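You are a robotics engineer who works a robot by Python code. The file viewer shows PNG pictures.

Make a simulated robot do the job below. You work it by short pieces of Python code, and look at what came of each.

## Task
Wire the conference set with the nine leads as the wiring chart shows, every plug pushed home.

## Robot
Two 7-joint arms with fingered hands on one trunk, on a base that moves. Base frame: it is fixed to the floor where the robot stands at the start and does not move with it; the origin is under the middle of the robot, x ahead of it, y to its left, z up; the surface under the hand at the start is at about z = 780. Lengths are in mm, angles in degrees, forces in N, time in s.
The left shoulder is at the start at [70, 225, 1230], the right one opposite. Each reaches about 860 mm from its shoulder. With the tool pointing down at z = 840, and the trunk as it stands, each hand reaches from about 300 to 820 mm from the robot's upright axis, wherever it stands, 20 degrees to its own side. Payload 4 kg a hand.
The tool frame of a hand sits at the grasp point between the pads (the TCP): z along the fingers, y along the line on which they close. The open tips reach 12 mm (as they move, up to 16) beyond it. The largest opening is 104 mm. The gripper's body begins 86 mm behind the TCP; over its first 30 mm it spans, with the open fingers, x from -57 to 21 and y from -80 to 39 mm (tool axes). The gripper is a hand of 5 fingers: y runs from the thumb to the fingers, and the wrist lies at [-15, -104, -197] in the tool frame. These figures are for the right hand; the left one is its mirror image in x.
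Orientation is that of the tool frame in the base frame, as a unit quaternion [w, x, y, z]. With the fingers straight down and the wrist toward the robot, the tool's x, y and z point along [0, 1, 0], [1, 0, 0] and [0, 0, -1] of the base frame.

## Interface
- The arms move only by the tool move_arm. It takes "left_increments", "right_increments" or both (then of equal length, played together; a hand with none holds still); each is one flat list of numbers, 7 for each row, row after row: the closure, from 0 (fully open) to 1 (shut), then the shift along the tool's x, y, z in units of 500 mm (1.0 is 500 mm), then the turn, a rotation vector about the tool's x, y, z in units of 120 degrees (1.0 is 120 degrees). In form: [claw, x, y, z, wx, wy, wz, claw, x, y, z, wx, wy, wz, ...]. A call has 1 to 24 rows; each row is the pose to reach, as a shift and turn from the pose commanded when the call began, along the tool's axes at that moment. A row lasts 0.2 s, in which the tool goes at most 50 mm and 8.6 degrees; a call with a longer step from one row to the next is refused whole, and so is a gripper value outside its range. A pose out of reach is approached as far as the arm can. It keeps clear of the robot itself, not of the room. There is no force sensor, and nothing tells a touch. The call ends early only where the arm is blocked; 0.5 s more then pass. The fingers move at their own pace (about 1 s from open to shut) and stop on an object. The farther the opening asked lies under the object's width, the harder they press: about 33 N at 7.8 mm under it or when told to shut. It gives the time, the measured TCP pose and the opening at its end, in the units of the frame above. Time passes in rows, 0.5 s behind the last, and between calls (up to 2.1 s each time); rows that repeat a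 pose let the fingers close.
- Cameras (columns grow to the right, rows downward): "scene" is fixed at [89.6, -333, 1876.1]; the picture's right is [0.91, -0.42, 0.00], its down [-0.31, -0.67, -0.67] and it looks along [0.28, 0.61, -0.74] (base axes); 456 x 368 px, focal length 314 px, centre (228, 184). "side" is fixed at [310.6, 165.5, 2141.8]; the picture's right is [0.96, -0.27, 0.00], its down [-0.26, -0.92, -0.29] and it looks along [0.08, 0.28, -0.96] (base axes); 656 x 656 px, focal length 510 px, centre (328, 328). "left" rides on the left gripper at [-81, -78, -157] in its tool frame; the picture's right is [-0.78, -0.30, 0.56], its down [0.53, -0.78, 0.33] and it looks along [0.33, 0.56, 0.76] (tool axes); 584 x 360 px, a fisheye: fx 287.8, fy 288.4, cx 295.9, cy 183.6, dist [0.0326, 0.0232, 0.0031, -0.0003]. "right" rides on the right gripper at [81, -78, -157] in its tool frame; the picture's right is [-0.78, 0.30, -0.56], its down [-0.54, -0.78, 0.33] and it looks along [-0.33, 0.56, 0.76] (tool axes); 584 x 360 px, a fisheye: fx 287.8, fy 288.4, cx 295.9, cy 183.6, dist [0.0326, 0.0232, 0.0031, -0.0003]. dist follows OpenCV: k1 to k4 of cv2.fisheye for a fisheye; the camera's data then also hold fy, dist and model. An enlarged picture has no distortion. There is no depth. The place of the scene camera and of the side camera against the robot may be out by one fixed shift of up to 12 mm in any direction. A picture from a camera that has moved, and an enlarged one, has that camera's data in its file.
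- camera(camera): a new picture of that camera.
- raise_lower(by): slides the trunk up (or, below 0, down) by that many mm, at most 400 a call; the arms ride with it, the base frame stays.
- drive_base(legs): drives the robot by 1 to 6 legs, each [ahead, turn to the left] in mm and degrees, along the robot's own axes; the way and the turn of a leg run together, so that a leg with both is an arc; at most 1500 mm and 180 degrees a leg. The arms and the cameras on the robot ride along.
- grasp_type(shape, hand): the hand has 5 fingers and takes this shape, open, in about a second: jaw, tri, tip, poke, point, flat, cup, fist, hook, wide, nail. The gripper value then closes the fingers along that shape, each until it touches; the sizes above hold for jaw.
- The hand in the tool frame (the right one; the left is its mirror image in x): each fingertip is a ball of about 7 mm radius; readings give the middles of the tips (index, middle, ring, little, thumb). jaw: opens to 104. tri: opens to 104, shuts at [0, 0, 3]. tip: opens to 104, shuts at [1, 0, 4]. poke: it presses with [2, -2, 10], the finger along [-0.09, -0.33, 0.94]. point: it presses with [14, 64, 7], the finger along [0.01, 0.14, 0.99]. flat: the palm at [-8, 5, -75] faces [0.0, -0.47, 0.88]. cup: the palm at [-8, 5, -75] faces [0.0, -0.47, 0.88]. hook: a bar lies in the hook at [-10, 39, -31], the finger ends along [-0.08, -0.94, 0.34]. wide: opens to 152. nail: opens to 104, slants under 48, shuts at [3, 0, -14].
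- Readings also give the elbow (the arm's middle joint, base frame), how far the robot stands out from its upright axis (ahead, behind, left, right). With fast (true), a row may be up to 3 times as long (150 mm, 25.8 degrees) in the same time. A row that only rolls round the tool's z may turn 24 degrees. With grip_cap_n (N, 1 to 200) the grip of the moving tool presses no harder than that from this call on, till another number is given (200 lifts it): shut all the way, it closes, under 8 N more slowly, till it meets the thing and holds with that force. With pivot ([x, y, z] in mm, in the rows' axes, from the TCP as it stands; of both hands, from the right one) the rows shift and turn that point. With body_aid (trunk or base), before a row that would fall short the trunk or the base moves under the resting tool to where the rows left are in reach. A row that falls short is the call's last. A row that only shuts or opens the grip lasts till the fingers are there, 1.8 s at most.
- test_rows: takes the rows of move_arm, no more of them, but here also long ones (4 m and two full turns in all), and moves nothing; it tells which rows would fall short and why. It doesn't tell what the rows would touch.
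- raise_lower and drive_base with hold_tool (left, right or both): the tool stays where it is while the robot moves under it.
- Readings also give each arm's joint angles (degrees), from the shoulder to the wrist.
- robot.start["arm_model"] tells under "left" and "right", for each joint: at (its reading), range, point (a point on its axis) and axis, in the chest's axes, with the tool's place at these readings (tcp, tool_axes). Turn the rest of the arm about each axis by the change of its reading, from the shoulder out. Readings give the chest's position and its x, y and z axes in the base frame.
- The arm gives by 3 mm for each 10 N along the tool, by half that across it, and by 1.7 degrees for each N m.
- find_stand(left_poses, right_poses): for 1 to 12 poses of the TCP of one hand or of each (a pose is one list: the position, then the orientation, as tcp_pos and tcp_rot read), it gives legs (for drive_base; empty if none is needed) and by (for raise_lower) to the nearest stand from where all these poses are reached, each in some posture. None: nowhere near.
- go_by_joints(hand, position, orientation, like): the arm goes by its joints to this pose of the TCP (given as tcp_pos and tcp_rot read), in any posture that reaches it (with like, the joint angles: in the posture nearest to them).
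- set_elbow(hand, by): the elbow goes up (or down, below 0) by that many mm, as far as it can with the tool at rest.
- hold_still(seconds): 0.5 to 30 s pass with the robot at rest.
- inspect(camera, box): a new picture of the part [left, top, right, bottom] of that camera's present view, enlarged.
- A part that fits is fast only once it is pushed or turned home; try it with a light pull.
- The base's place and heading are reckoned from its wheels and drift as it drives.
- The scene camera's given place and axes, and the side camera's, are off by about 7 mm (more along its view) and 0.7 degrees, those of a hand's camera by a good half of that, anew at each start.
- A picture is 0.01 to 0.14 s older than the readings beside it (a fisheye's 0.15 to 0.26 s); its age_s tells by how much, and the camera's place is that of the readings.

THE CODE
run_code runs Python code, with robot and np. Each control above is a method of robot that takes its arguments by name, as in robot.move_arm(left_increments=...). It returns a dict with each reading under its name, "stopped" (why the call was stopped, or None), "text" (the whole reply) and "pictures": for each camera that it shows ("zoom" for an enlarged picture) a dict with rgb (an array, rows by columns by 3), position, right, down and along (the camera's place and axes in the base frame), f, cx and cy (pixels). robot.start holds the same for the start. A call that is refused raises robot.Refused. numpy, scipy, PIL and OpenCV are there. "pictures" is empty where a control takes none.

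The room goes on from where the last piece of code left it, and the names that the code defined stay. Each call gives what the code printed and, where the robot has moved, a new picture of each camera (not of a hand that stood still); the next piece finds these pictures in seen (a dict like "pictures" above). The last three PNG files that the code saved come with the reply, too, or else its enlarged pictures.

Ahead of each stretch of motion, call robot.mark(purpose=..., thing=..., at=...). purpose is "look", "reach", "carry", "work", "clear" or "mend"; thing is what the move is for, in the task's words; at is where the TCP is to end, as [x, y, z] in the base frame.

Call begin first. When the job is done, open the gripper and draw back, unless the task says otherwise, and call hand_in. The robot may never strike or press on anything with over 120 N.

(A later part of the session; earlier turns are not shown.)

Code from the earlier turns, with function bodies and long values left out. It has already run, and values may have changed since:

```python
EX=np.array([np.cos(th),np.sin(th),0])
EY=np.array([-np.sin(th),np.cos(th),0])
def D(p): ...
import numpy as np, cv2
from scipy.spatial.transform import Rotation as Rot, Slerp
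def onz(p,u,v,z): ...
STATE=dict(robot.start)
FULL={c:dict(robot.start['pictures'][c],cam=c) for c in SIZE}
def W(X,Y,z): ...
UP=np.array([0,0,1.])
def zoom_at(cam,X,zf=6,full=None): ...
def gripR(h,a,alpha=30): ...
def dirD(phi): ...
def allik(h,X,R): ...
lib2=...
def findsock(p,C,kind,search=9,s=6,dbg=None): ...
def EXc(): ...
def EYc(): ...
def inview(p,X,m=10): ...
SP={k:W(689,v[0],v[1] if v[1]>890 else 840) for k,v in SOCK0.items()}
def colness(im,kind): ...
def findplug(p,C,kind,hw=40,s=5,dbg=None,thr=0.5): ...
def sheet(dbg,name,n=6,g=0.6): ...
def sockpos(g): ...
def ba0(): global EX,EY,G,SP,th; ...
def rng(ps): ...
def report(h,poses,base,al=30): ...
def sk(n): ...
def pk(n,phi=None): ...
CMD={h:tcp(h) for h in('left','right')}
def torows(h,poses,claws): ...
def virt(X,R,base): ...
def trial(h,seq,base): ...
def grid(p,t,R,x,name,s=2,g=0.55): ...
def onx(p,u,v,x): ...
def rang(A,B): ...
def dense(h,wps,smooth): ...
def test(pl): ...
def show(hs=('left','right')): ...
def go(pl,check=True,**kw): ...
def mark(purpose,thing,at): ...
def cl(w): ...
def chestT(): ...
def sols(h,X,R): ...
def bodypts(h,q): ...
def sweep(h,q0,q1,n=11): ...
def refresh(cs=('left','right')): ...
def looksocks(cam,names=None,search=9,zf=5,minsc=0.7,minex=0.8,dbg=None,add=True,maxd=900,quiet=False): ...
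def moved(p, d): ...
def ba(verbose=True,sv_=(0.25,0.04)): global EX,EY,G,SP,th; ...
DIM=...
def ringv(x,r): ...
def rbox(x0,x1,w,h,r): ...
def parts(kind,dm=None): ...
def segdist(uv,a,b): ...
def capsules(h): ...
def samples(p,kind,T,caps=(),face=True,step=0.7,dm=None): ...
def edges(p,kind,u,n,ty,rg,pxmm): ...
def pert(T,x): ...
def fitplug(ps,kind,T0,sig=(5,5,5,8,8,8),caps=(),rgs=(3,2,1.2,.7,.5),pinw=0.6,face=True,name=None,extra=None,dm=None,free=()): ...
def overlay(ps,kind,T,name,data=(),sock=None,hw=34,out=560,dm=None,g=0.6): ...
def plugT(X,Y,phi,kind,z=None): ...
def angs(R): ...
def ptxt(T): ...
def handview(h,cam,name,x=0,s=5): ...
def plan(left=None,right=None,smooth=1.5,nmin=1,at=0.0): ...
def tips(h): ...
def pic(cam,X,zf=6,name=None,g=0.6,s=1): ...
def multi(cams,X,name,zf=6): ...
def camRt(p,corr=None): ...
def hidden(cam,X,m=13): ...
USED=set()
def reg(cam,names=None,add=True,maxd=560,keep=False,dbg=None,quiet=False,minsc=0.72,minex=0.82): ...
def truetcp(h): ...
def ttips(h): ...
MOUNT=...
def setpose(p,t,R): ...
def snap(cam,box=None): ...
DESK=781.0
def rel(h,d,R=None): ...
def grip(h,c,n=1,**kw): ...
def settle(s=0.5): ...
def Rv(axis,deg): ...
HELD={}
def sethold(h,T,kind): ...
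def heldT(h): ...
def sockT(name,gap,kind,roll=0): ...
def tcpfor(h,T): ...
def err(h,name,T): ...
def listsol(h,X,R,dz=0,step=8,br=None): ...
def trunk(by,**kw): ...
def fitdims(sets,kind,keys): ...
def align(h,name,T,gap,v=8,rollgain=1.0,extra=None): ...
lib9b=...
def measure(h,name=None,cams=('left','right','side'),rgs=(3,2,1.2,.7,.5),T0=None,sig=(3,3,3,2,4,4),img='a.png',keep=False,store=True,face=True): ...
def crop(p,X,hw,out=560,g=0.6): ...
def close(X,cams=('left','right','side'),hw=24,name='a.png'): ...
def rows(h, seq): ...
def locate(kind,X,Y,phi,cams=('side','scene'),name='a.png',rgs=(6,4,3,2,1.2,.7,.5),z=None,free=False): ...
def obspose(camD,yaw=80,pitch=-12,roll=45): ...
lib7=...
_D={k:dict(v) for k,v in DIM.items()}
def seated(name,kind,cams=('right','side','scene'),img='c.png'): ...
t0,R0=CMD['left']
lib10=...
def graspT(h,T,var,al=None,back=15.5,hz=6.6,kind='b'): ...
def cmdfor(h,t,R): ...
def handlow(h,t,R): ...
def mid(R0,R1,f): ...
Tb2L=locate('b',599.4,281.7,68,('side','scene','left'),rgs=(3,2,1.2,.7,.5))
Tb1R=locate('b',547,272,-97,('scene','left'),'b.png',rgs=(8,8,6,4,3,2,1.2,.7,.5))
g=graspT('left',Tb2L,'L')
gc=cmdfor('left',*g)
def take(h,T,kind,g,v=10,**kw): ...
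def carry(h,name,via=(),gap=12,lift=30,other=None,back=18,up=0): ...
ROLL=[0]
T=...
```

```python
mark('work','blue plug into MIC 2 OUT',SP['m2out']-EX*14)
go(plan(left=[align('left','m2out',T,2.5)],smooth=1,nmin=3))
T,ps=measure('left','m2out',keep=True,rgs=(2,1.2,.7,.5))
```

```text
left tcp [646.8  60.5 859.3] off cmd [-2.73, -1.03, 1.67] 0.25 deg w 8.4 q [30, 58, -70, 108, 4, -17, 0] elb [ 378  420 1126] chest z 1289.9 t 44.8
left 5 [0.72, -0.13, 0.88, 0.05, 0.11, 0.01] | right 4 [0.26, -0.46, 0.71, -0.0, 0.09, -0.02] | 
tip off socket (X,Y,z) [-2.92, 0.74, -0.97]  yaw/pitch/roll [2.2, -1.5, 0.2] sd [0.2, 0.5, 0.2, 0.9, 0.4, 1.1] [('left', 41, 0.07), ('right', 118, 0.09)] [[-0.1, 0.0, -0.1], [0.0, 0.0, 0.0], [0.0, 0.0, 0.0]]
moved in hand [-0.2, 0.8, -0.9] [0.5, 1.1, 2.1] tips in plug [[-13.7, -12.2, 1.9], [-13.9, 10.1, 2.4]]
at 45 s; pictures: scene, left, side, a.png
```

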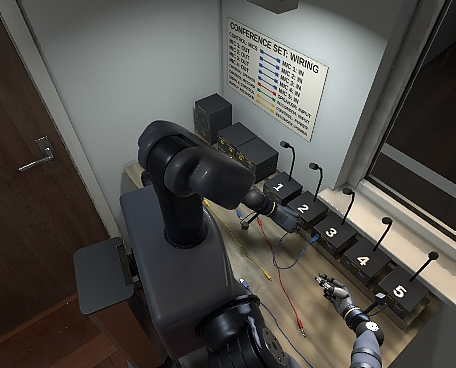

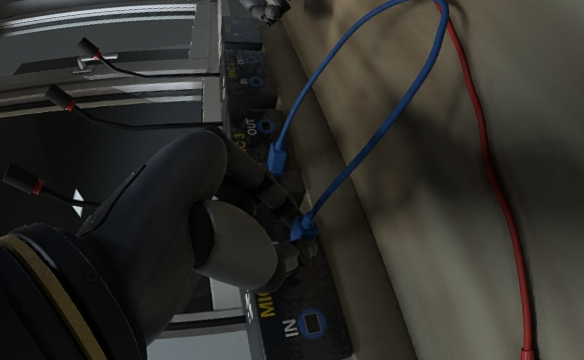

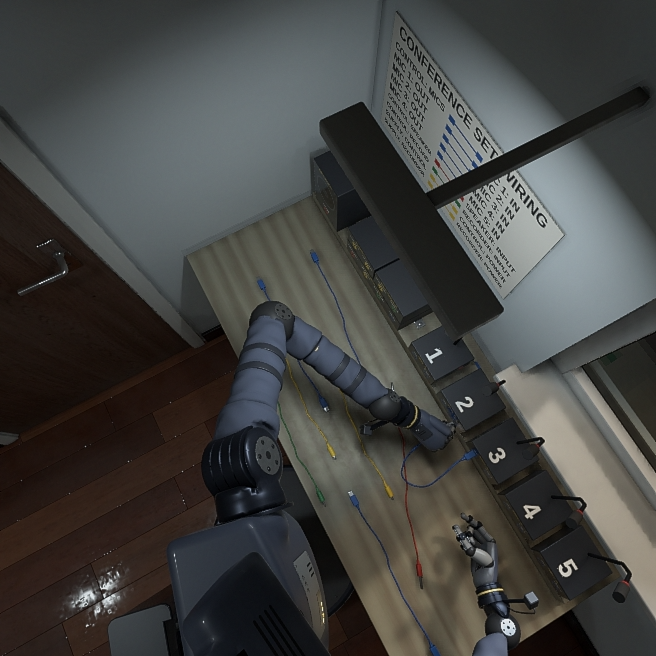

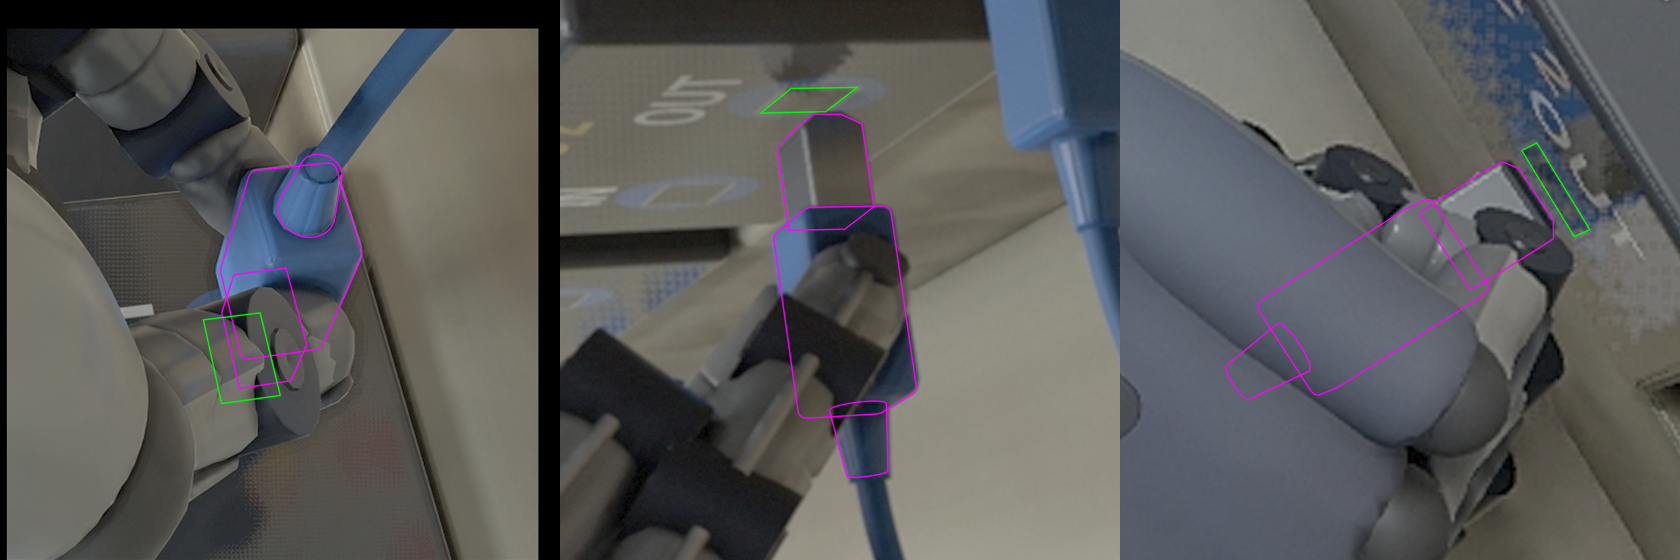

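```python
def push(h,dist,dy=0,dz=0,yaw=0,pitch=0,v=4.5,lead=1.5):
    t0,R0=CMD[h];Rn=Rv(UP,yaw)@Rv(-EY,pitch)@R0;o=EY*dy+UP*dz
    return go(plan(**{h:[(t0+EX*min(lead,dist/2)+o,Rn,None,3),(t0+EX*dist+o,Rn,None,v)]},smooth=1))
push('left',20,-0.3,0.8,pitch=0.7);print(STATE['left_fingertips'])
T,ps=measure('left','m2out',keep=True,cams=('left','right'),rgs=(5,4,3,2,1.2,.7,.5),store=False)
```

```text
left tcp [660.8  59.  859.7] off cmd [-8.7, -2.16, 1.27] 0.30 deg w 8.5 q [33, 58, -72, 105, 6, -16, -1] elb [ 391  416 1128] chest z 1289.1 t 46.6
[[-0.7, 9.7, 3.8], [8.3, -1.7, -59.1], [25.1, -4.1, -65.7], [36.3, -6.1, -71.3], [-2.2, -12.5, 2.7]]
left 5 [0.79, -0.3, -0.65, 0.19, 0.09, -0.0] | right 3 [1.04, -0.01, 1.1, -0.04, 0.16, 0.03] | 
tip off socket (X,Y,z) [8.04, -0.27, 0.13]  yaw/pitch/roll [2.6, -0.4, -1.3] sd [0.3, 0.7, 0.3, 1.1, 0.7, 1.7] [('left', 45, 0.1), ('right', 54, 0.06)] [[-0.1, 0.0, -0.1], [0.0, -0.0, 0.0]]
moved in hand [-1.6, 0.2, -0.1] [-1.5, -0.6, 0.6] tips in plug [[-12.1, -11.5, 2.6], [-13.3, 10.7, 1.2]]
at 47 s; pictures: scene, left, side, a.png
```

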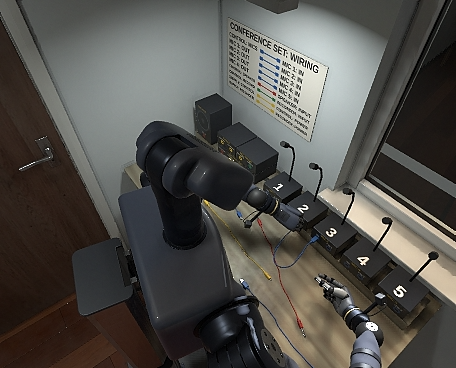

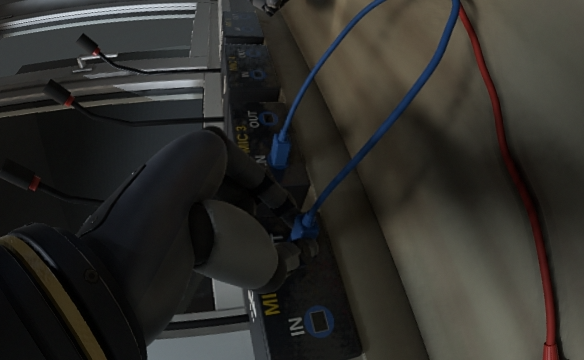

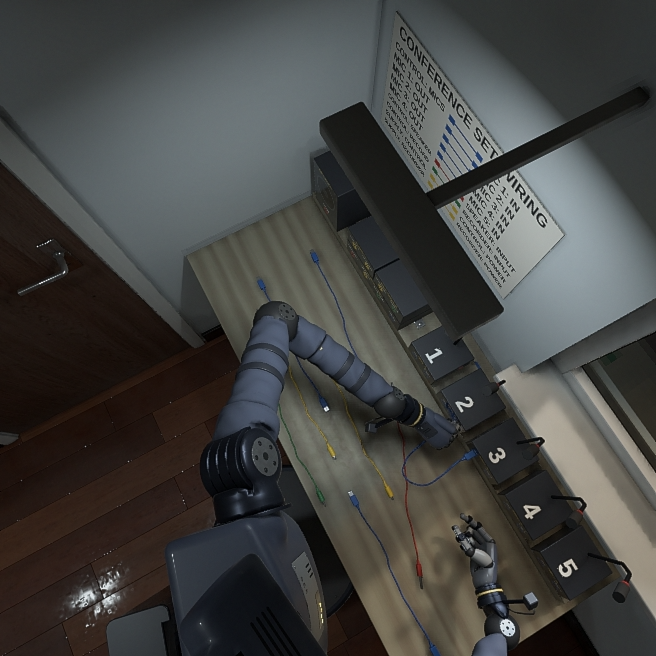

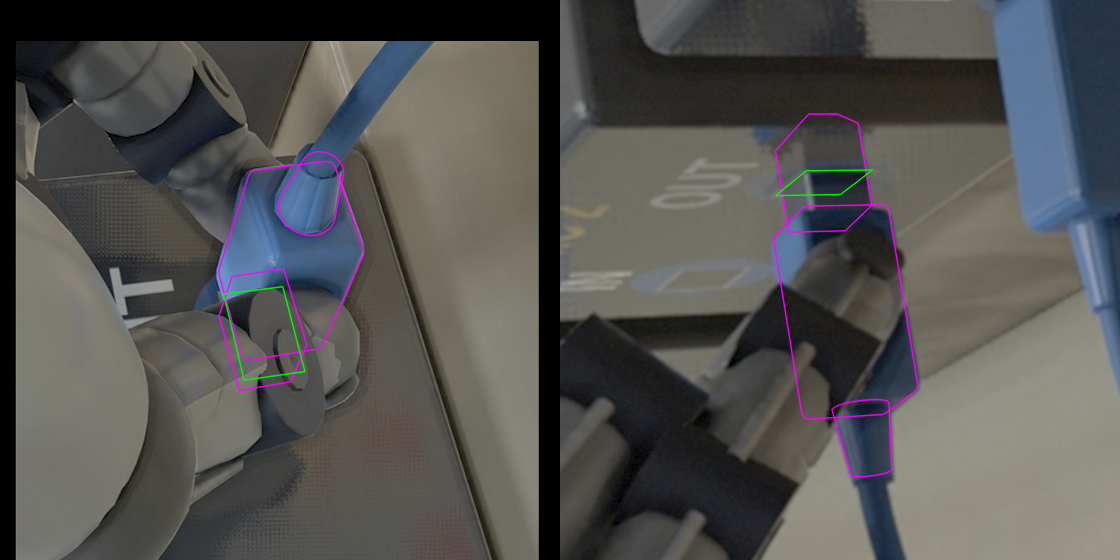

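```python
push('left',8,0.8,0,yaw=-0.8,v=3.5);print(STATE['left_fingertips'])
reg('right',add=False,keep=True);reg('left',add=False,keep=True)
T=seated('m2out','b',('right','left'),img='a.png')
ps=close(SP['m2out']-EX*8,('right',),hw=18,name='b.png')
```

```text
left tcp [664.9  60.6 860.2] off cmd [-12.56, -1.44, 1.77] 0.32 deg w 8.5 q [35, 58, -73, 104, 7, -15, -2] elb [ 394  416 1134] chest z 1288.8 t 47.9
[[-0.7, 9.7, 3.8], [8.3, -1.7, -59.1], [25.1, -4.1, -65.7], [36.3, -6.1, -71.3], [-2.6, -12.3, 1.8]]
reg right ['m3out', 'm4in', 'm4out'] [1.14, -0.05, 1.17, -0.03, 0.17, 0.03] rms 0.2
reg left ['m2in', 'm3out', 'm5in', 'm5out'] [0.25, -0.87, 1.01, 0.01, 0.14, 0.04] rms 1.0
m2out shoulder off socket [-0.19, -0.06, -0.41] [4.2, -1.3, -3.2] sd 0.41 [('right', 40, 0.05), ('left', 44, 0.07)]
at 48 s; pictures: scene, left, side, a.png, b.png
```

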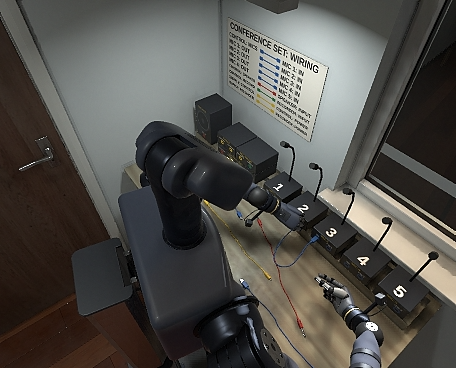

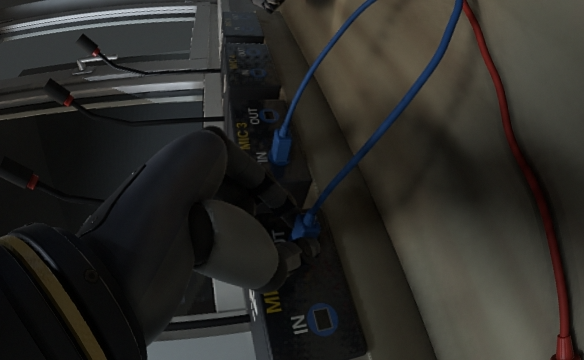

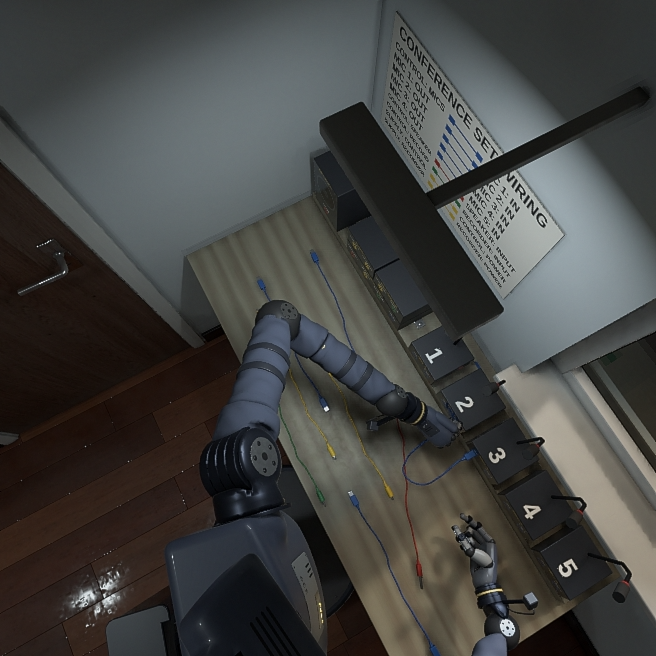

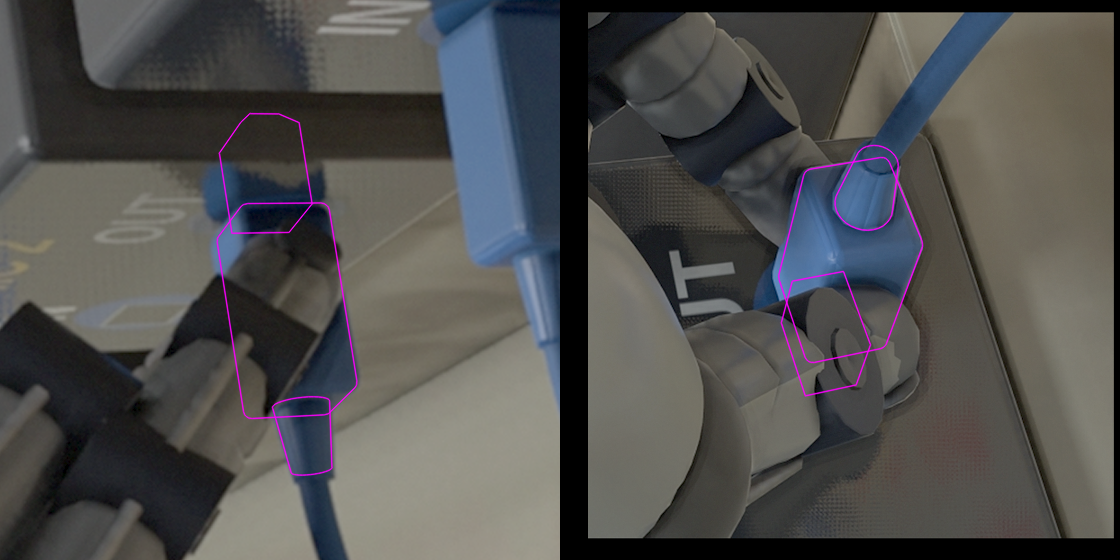

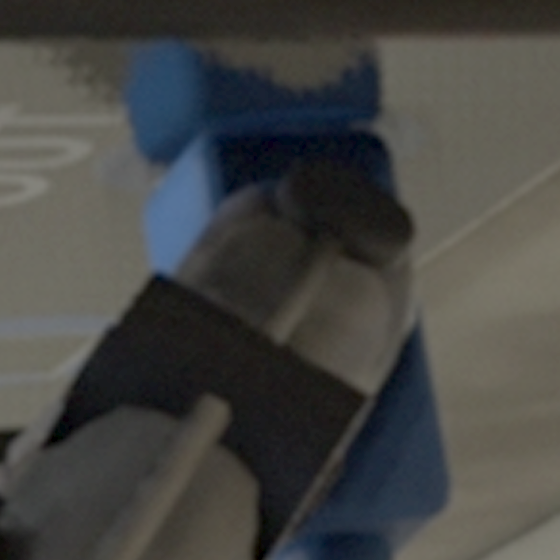

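```python
lib11=r'''
def release(h,name,back=11,w=36,up=0):
    USED.add(name);t0,R0=CMD[h];mark('clear','plug in '+name,t0-EX*40+UP*30)
    e=t0-EX*back+UP*up
    ok=go(rows(h,[(t0-EX*back/2+UP*up/2,R0,1),(e,R0,1),(e,R0,cl(w))]));HELD.pop(h,None);return ok
def hover(h,g,thing,via=(),off=True,w=None,other=None,hz=20,check=False):
    gc=cmdfor(h,*g);t0,R0=CMD[h];wp=[]
    if off: wp.append((t0-EX*10+UP*20,R0,None,14))
    for p,f in via: wp.append((W(*p),mid(R0,gc[1],f)))
    wp+=[(gc[0]+UP*(hz+25),mid(R0,gc[1],0.96),w),(gc[0]+UP*hz,gc[1],None,20)]
    kw={h:wp}
    if other: kw['right' if h=='left' else 'left']=other
    pl=plan(**kw,at=0.4)
    if check: return test(pl)
    mark('reach',thing,g[0]);return go(pl)
def refine(h,T,kind,cams=('side','scene'),name='a.png',rgs=(3,2,1.2,.7,.5)):
    reg(h,maxd=650);c=D(T[0]-T[1][:,0]*13);T=locate(kind,c[0],c[1],angs(T[1])[0],(h,)+tuple(k for k in cams if not hidden(k,W(*c),8)),name,rgs)
    print('tips in plug',np.round([T[1].T@(x-T[0]) for x in ttips(h)],1).tolist());return T
'''
exec(lib11)
lib9b=lib9b.replace("o=reg(c,keep=(keep or c!=h),add=False,quiet=True)","o=reg(c,keep=(keep or c!=h),add=False,quiet=True,maxd=560 if c==h else 1150,minsc=0.72 if c==h else 0.66)");exec(lib9b)
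g=graspT('left',Tb1R,'I',back=17)
if release('left','m2out'):
    hover('left',g,'right plug of the second blue lead',via=[((600,150,895),0.4)])
    Tb1R=refine('left',Tb1R,'b');reg('right',add=False);seated('m2out','b');
```

```text
left tcp [663.7  61.7 860.3] off cmd [-2.75, -0.35, 1.87] 0.49 deg w 38.2 q [33, 58, -72, 105, 5, -15, -1] elb [ 389  418 1131] chest z 1290.0 t 49.8
left tcp [546.9 282.6 808.6] off cmd [-3.07, -1.17, -0.37] 0.20 deg w 38.3 q [-24, 78, -29, 96, 19, 11, 80] elb [ 280  493 1207] chest z 1290.0 t 53.6
reg left ['m1in', 'm1out', 'm2in', 'm3out', 'mics', 'rinput', 'rpower'] [-0.99, -1.28, -0.51, 0.23, 0.13, 0.01] rms 0.5
shoulder [542.75, 263.58, 786.75] yaw/pitch/roll [-101.4, -0.1, 0.3] centre [545.3 276.3 786.8] [('left', 139, 0.09), ('side', 172, 0.13), ('scene', 159, 0.03)]
tips in plug [[-18.0, 26.8, 21.8], [-16.2, -23.6, 19.9]]
reg right ['m3out', 'm4in', 'm4out'] [0.48, -0.82, 1.28, -0.01, 0.17, -0.03] rms 0.8
m2out shoulder off socket [0.04, 0.09, 0.43] [2.3, -0.9, 1.5] sd 0.22 [('right', 80, 0.05), ('side', 80, 0.02), ('scene', 72, 0.14)]
at 54 s; pictures: scene, left, side, a.png, c.png
```

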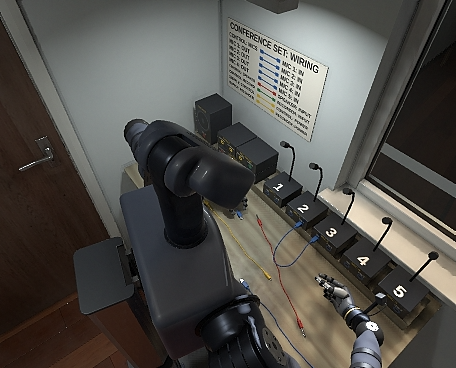

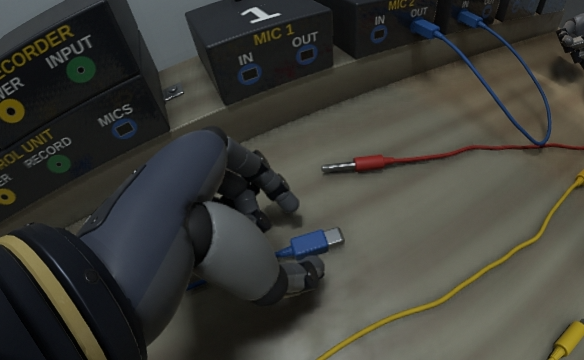

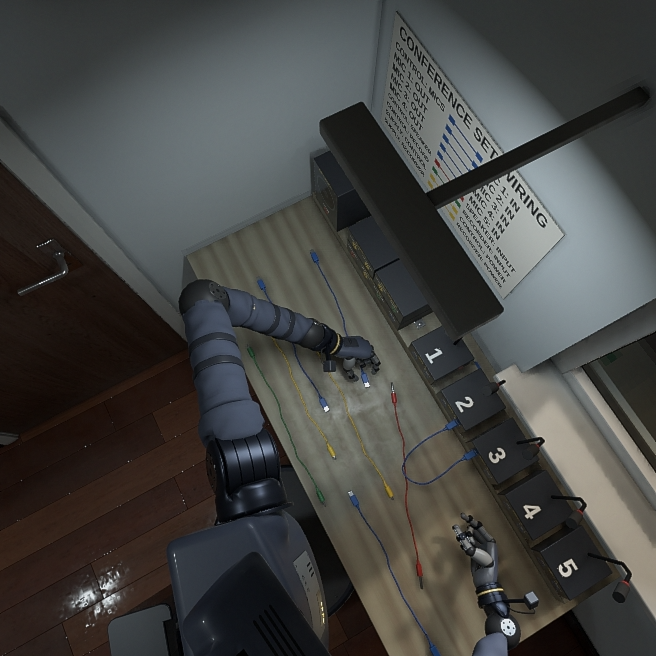

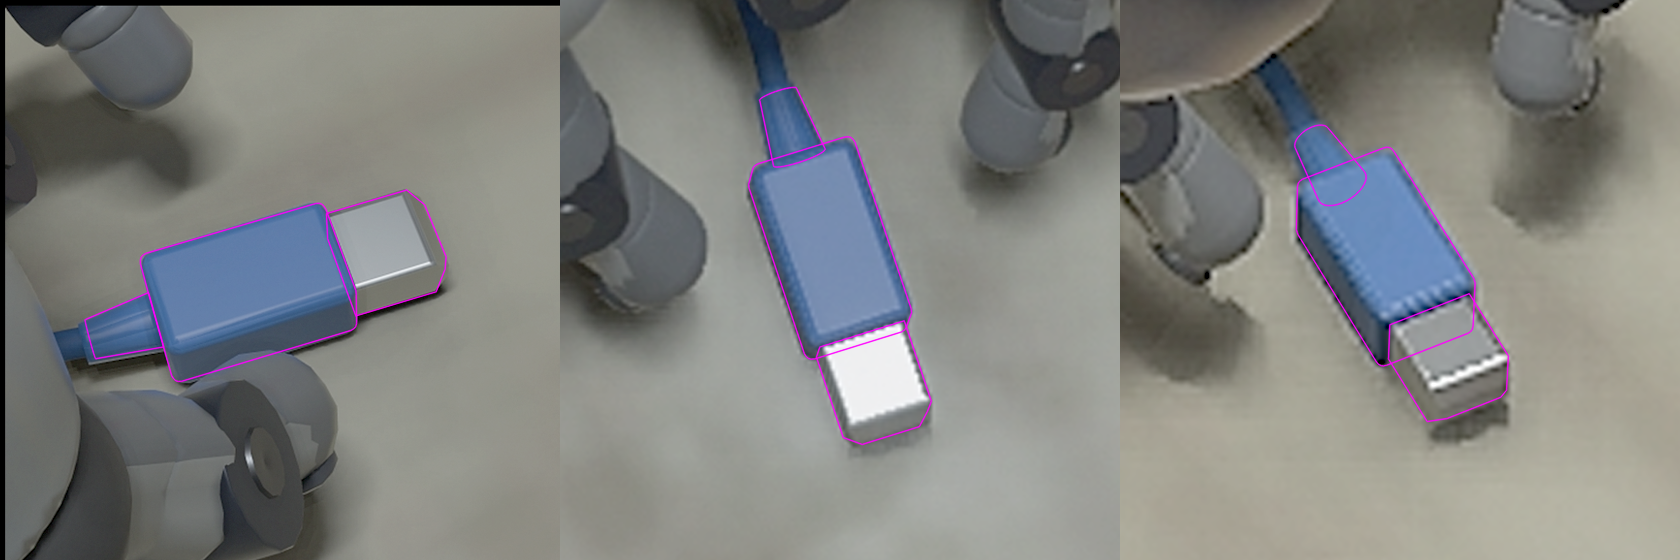

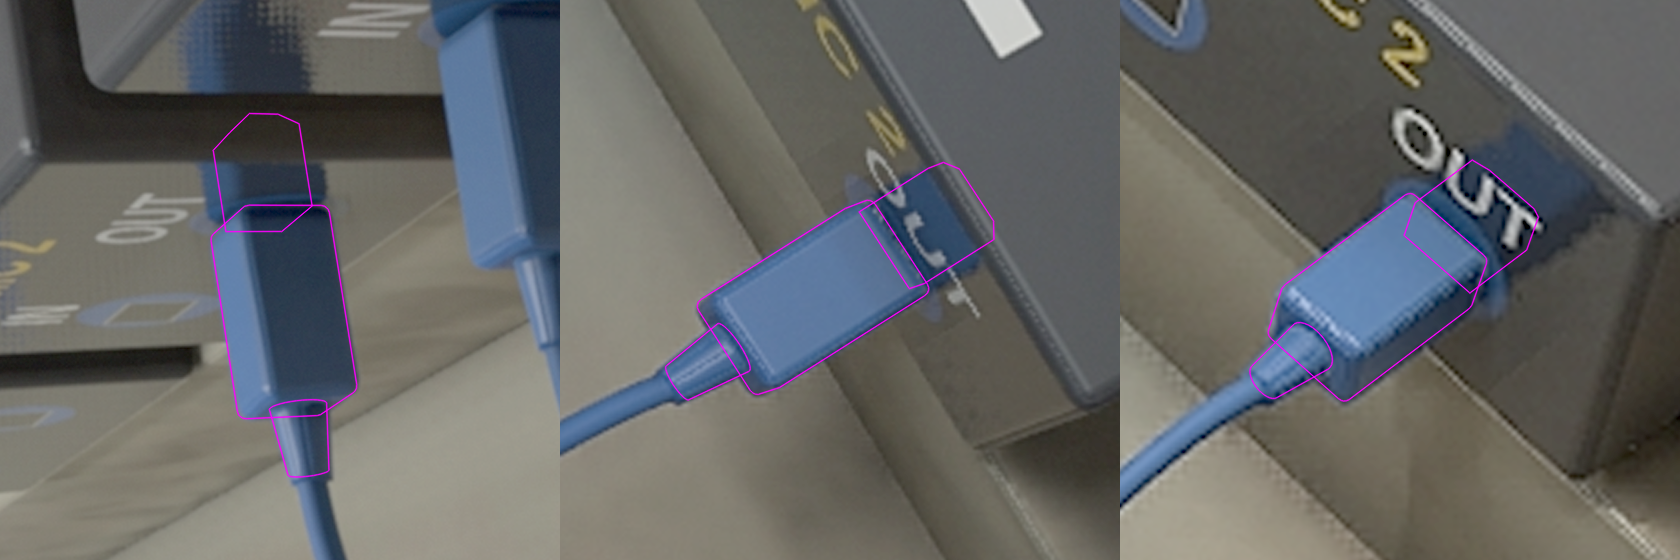

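```python
g=graspT('left',Tb1R,'I',back=16.5)
if take('left',Tb1R,'b',g):
    mark('carry','blue lead to MIC 1 IN',SP['m1in']-EX*40)
    if carry('left','m1in',via=[((575,272,858),0.5)]):
        T,ps=measure('left','m1in',rgs=(4,3,2,1.2,.7,.5))
```

```text
left tcp [545.3 283.1 791.6] off cmd [-3.35, -0.12, 2.96] 0.42 deg w 10.5 q [-18, 75, -35, 92, 16, 12, 82] elb [ 282  490 1197] chest z 1288.5 t 56.5
tips in plug [[-17.1, 8.5, 4.4], [-15.6, -15.5, 4.7]]
left tcp [632.6 261.2 855.6] off cmd [-3.13, -0.43, 0.56] 0.32 deg w 8.7 q [-5, 13, -4, 108, -35, -90, 116] elb [231 251 969] chest z 1289.9 t 60.5
left 2 [-1.17, -0.33, 0.61, 0.09, 0.0, 0.14] | right 3 [0.45, -0.9, 1.13, -0.01, 0.17, -0.04] | 
tip off socket (X,Y,z) [-14.22, 2.29, -3.76]  yaw/pitch/roll [0.5, 0.4, 0.0] sd [0.1, 0.2, 0.2, 0.9, 0.3, 0.4] [('left', 111, 0.08), ('right', 125, 0.08), ('side', 94, 0.28)] [[-0.2, -0.3, -0.1], [-0.1, 0.0, -0.0], [0.1, 0.0, 0.0]]
moved in hand [-0.2, 0.8, 0.2] [0.2, -0.7, 0.6] tips in plug [[-16.8, 12.7, 3.3], [-15.3, -12.3, 4.8]]
at 61 s; pictures: scene, left, side, a.png
```

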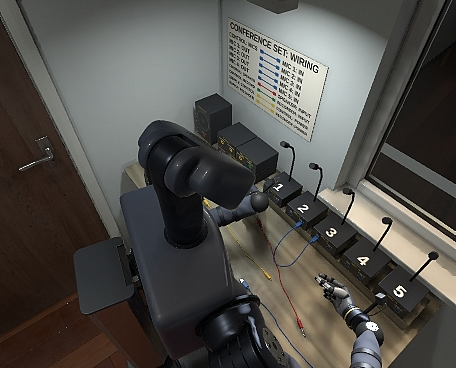

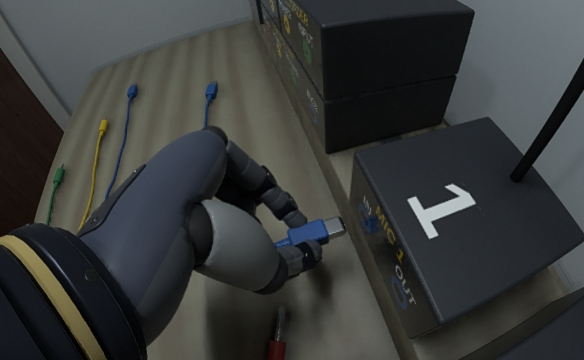

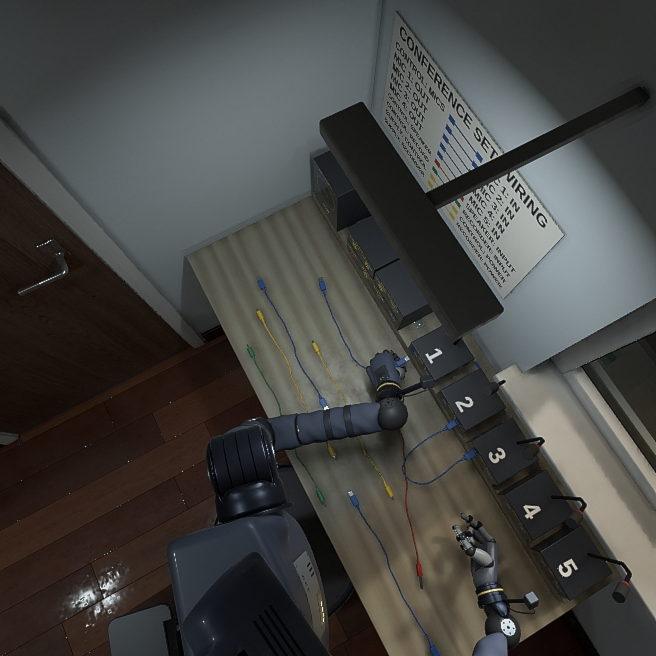

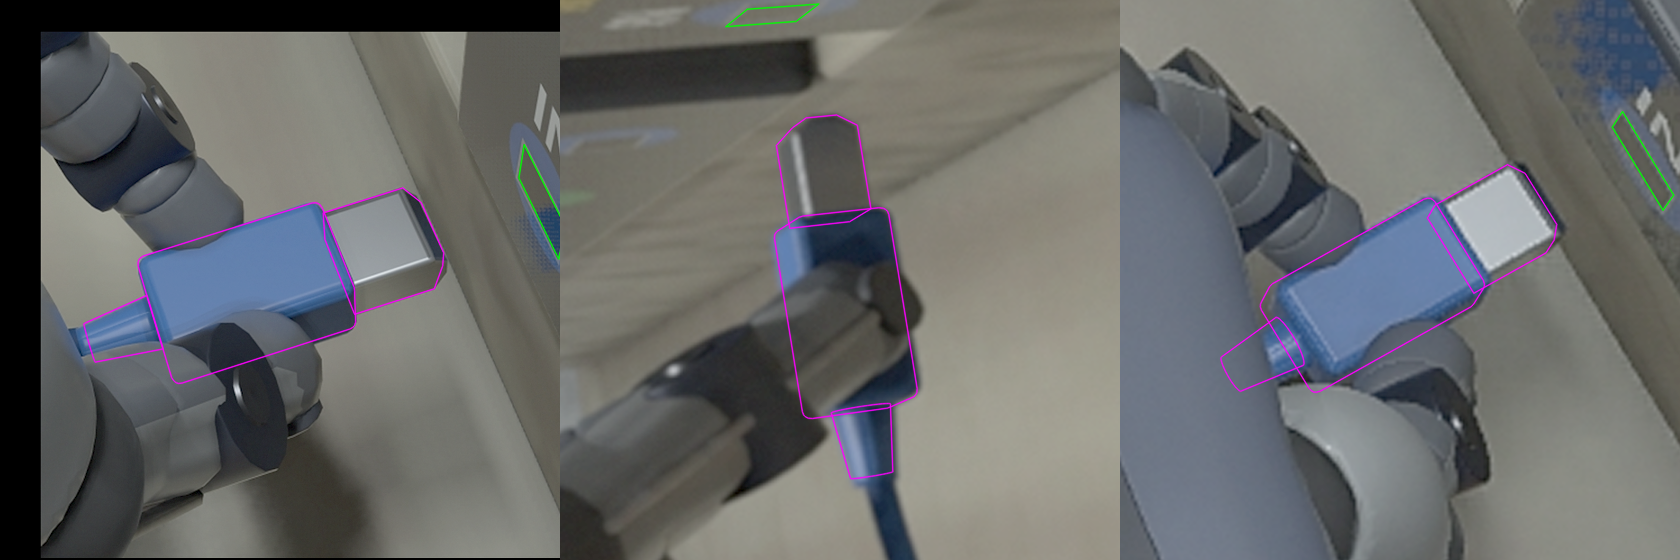

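```python
dbg=[];o=looksocks('right',['m2in','m1out','m1in','mics','record','cpower','rinput','rpower','srec','sctl'],search=10,add=False,maxd=1200,dbg=dbg)
print([(k,hidden('right',SP[k])) for k in ['m2in','m1out','m1in','mics','record','rinput']],D(camRt(FULL['right'])[1]))
sheet(dbg,'a.png',10);pic('right',SP['m1in'],6,'b.png',s=1.5);
```

```text
right m2in [-1.7  0.1] 0.46 0.52 rejected
right m1out [-2.7  0.2] 0.65 0.79 rejected
right m1in [-2.9 -0. ] 0.66 0.81 rejected
right mics [-4.2  0.1] 0.56 0.72 rejected
right rinput [-6.5 -0. ] 0.40 0.85 rejected
[('m2in', False), ('m1out', False), ('m1in', False), ('mics', False), ('record', False), ('rinput', False)] [ 588.4 -300.1  983.3]
at 61 s; pictures: a.png, b.png
```

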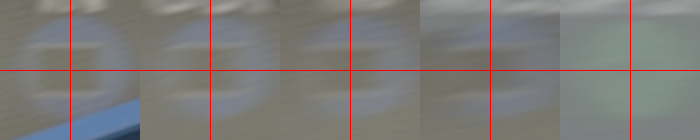

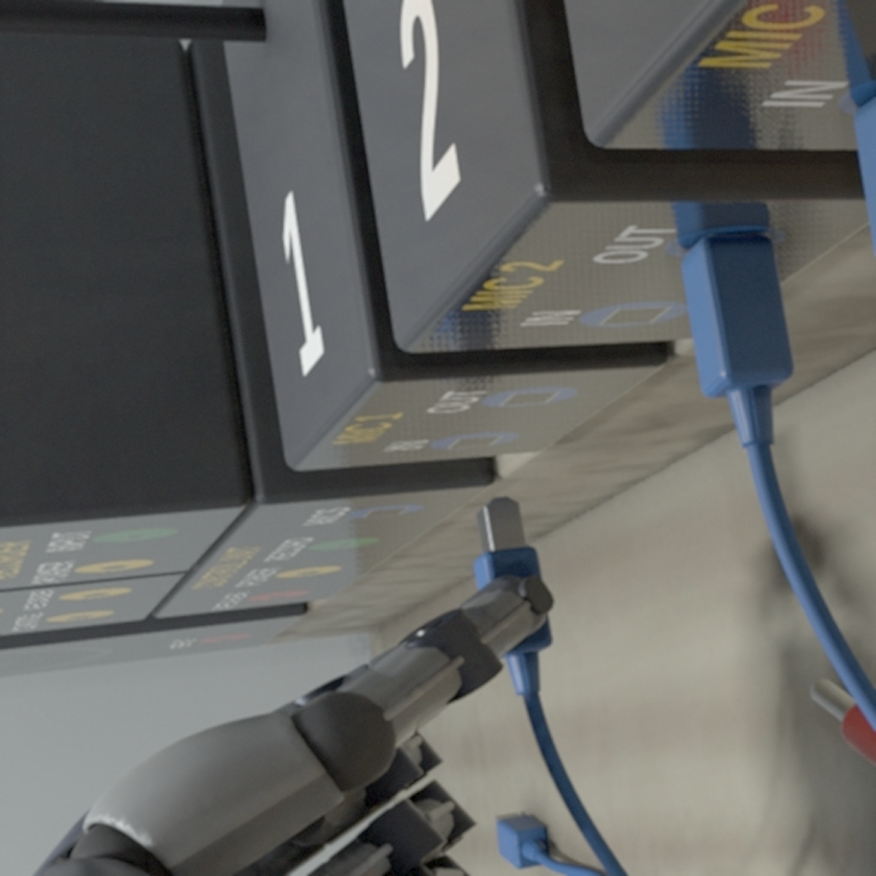

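```python
lib2=lib2.replace("def smasks(kind,u,v,bl=0.25,bv=None):","PAR=np.zeros(2)\ndef smasks(kind,u,v,bl=0.25,bv=None):").replace("np.hypot(u/11.15,(v+0.3)/10.4)","np.hypot((u-0.4*PAR[0])/11.15,(v-0.4*PAR[1])/10.4)")
lib2=lib2.replace("S(abs(u)-7.25)*S(abs(v+0.1)-5.35)","S(abs(u-.12*PAR[0])-7.25)*S(abs(v-.12*PAR[1])-5.25)").replace("np.hypot(u,v+0.1)","np.hypot(u-.12*PAR[0],v-.12*PAR[1])")
lib2=lib2.replace("    bl=max(0.2,","    e_=t-C;PAR[:]=np.array([-e_@EY,-e_[2]])/(-e_@EX)\n    bl=max(0.2,")
exec(lib2)
lib9b=lib9b.replace("(0.4 if len(o)>=2 else 1.2)","(0.5 if len(o)>=3 else 1.0)").replace("minsc=0.72 if c==h else 0.66)","minsc=0.72 if c==h else 0.62,minex=0.8)");exec(lib9b)
T,ps=measure('left','m1in',rgs=(2,1.2,.7,.5))
mark('work','blue plug into MIC 1 IN',SP['m1in']-EX*16)
go(plan(left=[align('left','m1in',T,2.5)],smooth=1,nmin=3))
T,ps=measure('left','m1in',keep=True,rgs=(3,2,1.2,.7,.5))
```

```text
left 6 [-1.45, -0.19, 0.73, 0.11, 0.09, 0.1] | right 5 [0.64, -1.06, 0.97, -0.06, 0.14, -0.08] | 
tip off socket (X,Y,z) [-14.49, 2.31, -3.49]  yaw/pitch/roll [0.6, 0.3, 0.1] sd [0.2, 0.2, 0.2, 0.9, 0.3, 0.4] [('left', 112, 0.08), ('right', 124, 0.07), ('side', 97, 0.21)] [[0.0, -0.5, -0.1], [-0.1, 0.0, -0.0], [0.1, 0.0, 0.0]]
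moved in hand [-0.1, -0.2, 0.4] [0.1, 0.1, 0.1] tips in plug [[-16.8, 12.9, 2.9], [-15.2, -12.0, 4.4]]
left tcp [644.5 258.5 859.5] off cmd [-3.32, -1.26, 0.78] 0.11 deg w 8.7 q [-3, 13, -4, 107, -34, -90, 115] elb [248 245 966] chest z 1289.9 t 61.4
left 3 [-1.35, -0.59, 1.76, 0.02, 0.09, -0.01] | right 3 [0.84, -1.05, 1.2, -0.04, 0.15, -0.05] | 
tip off socket (X,Y,z) [-2.78, -0.24, -0.39]  yaw/pitch/roll [0.0, 0.4, 0.9] sd [0.2, 0.2, 0.2, 0.8, 0.3, 0.5] [('left', 107, 0.11), ('right', 128, 0.07), ('side', 77, 0.23)] [[0.5, -0.5, -0.1], [-0.1, 0.0, -0.0], [0.1, 0.0, 0.0]]
moved in hand [0.0, -0.1, -0.1] [0.8, -0.0, -0.1] tips in plug [[-16.8, 13.0, 2.7], [-15.2, -11.9, 4.7]]
at 61 s; pictures: scene, left, side, a.png
```

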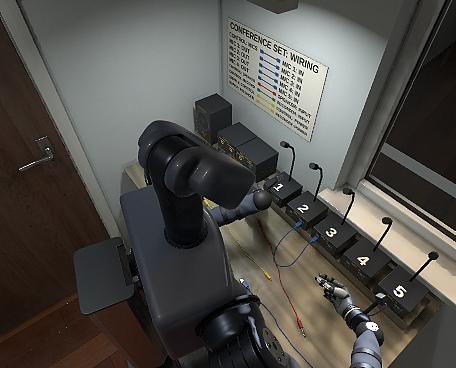

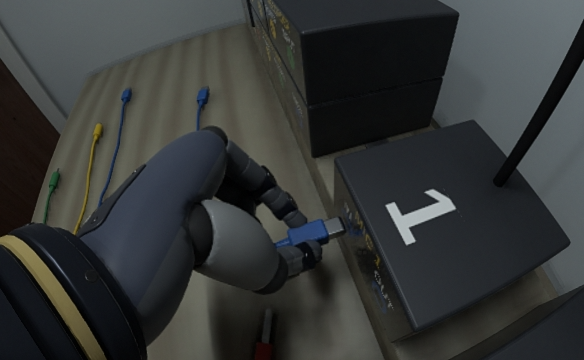

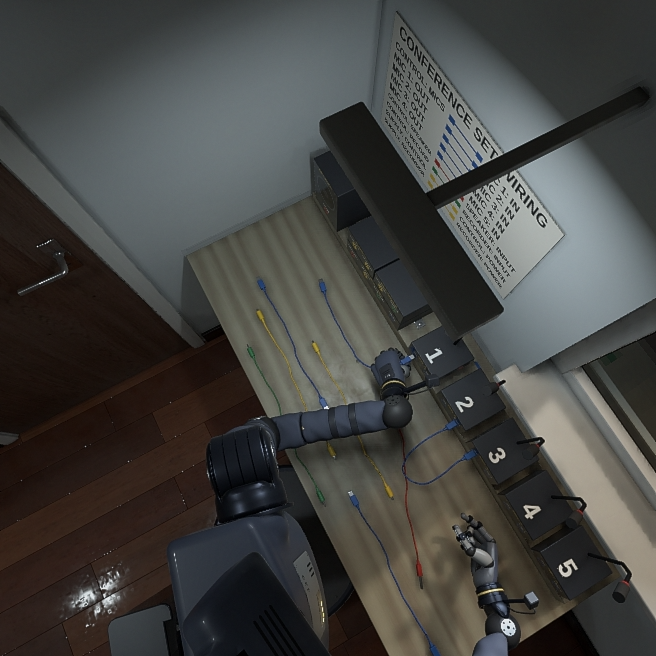

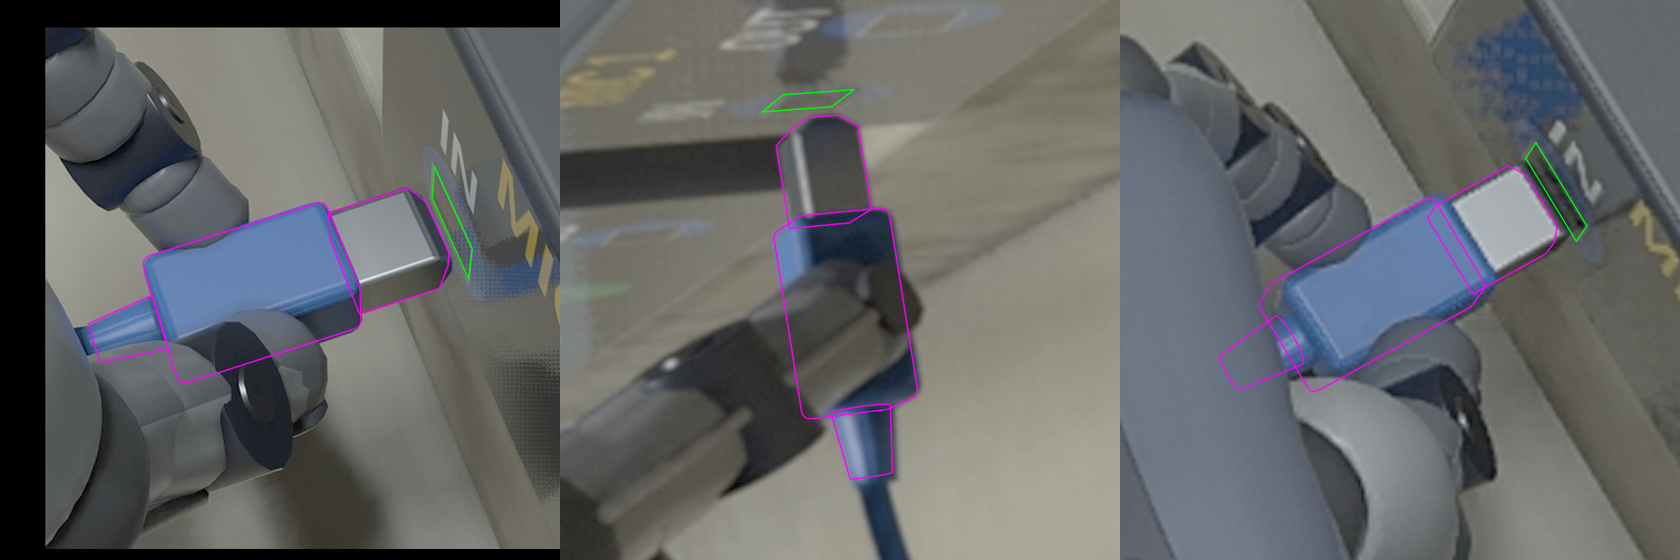

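```python
def stroke(h,steps,v=4.5):
    t0,R0=CMD[h]
    return go(plan(**{h:[(t0+EX*x+EY*dy+UP*dz,Rv(UP,yaw)@Rv(-EY,pit)@R0,None,3 if i==0 else v) for i,(x,dy,dz,yaw,pit) in enumerate(steps)]},smooth=1))
stroke('left',[(1.5,0.2,0.4,0,0),(9,0.2,0.4,0,0),(26,-0.9,0,1.5,0)]);print(STATE['left_fingertips'])
reg('right',add=False,keep=True,maxd=1100,minsc=.62,minex=.8,quiet=True)
T=seated('m1in','b',('right','side'),img='a.png')
ps=close(SP['m1in']-EX*8,hw=22,name='b.png')
```

```text
left tcp [664.1 257.8 860.2] off cmd [-9.68, -1.01, 1.48] 0.54 deg w 7.5 q [2, 12, -4, 102, -35, -91, 116] elb [269 239 969] chest z 1289.6 t 63.3
[[0.2, 11.2, 3.7], [7.7, -1.8, -59.4], [25.0, -4.9, -65.5], [37.3, -4.5, -71.1], [1.5, -12.1, 2.4]]
m1in shoulder off socket [-0.0, -0.01, -0.02] [-0.0, -1.6, 1.1] sd 0.49 [('right', 40, 0.03)]
at 63 s; pictures: scene, left, side, a.png, b.png
```

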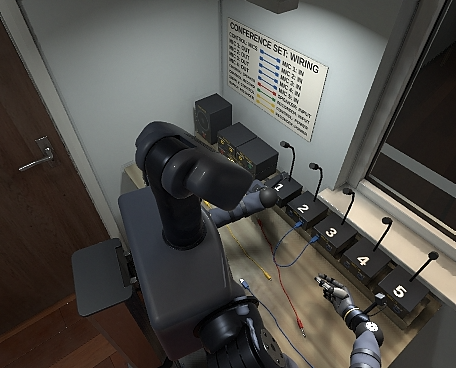

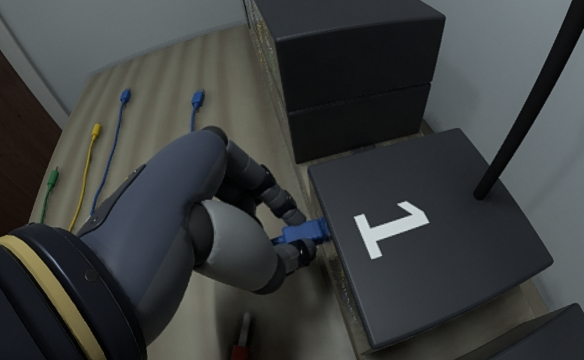

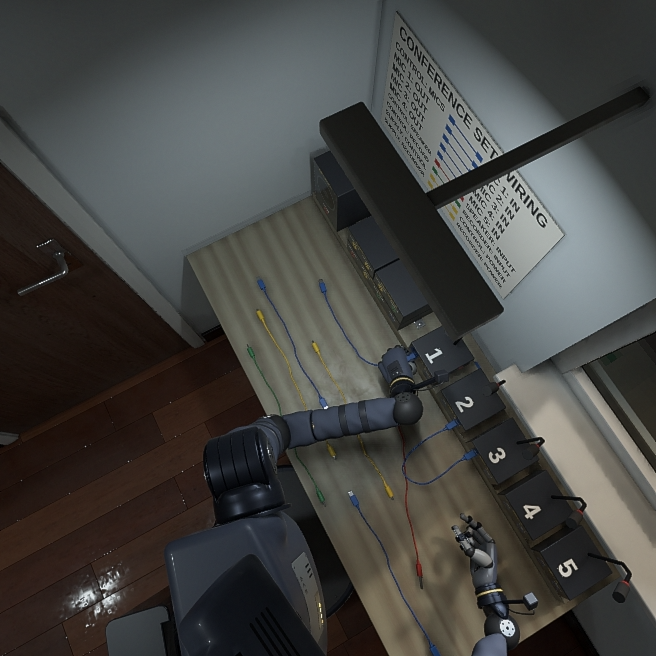

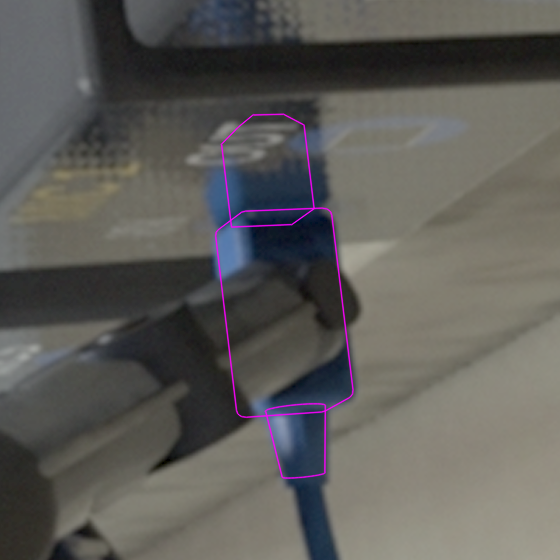

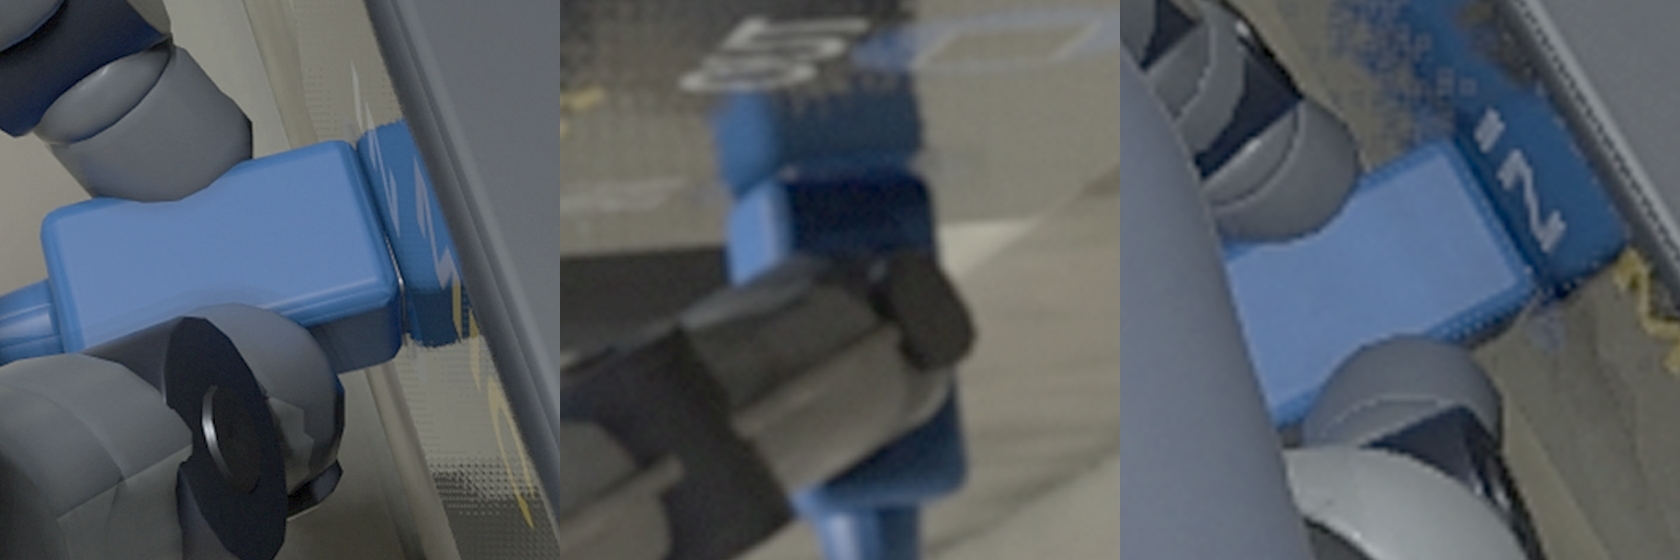

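```python
def guess(u,v,kind,cam='side'):
    C=onz(FULL[cam],u,v,DESK+6);p=zoom_at(cam,C);f=findplug(p,C,kind,hw=30);d=D(f[1]);print('guess',d,round(f[2]));return d[0],d[1],f[2]
Tb1L=locate('b',*guess(323,286,'b'),('side','left'))
g=graspT('left',Tb1L,'L',48,back=18);print(handlow('left',*g))
if release('left','m1in',back=9.5):
    hover('left',g,'other plug of the second blue lead',via=[((600,330,905),0.3),((575,470,895),0.7)])
    Tb1L=refine('left',Tb1L,'b');seated('m1in','b');
```

```text
guess [571.4 560.6 787. ] 78
shoulder [574.15, 573.62, 786.49] yaw/pitch/roll [78.2, -0.1, -0.4] centre [571.5 560.9 786.5] [('side', 168, 0.03), ('left', 146, 0.04)]
{'cam': [442, 396, 836], 'wrist': [431, 448, 929], 'idxPIP': [599, 519, 808], 'littleDIP': [568, 553, 848]}
left tcp [661.7 258.4 860.8] off cmd [-2.61, -0.46, 2.08] 0.49 deg w 35.5 q [1, 12, -4, 103, -35, -91, 116] elb [265 238 966] chest z 1288.9 t 65.1
left tcp [571.4 551.9 808.8] off cmd [-3.07, -0.48, -0.17] 0.27 deg w 35.5 q [-40, 65, -5, 90, -32, -38, 64] elb [ 219  488 1169] chest z 1290.6 t 69.6
reg left ['record', 'rpower', 'srec'] [0.53, -0.86, 0.71, 0.04, 0.03, 0.09] rms 0.4
shoulder [572.08, 570.52, 786.87] yaw/pitch/roll [76.7, -0.3, -0.5] centre [569.1 557.9 786.9] [('left', 126, 0.11)]
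tips in plug [[-16.1, -29.6, 18.5], [-16.6, 20.7, 18.6]]
m1in shoulder off socket [-0.23, 0.67, 0.39] [0.0, -0.4, 3.1] sd 0.23 [('right', 85, 0.07), ('side', 81, 0.05), ('scene', 75, 0.04)]
at 70 s; pictures: scene, left, side, a.png, c.png
```

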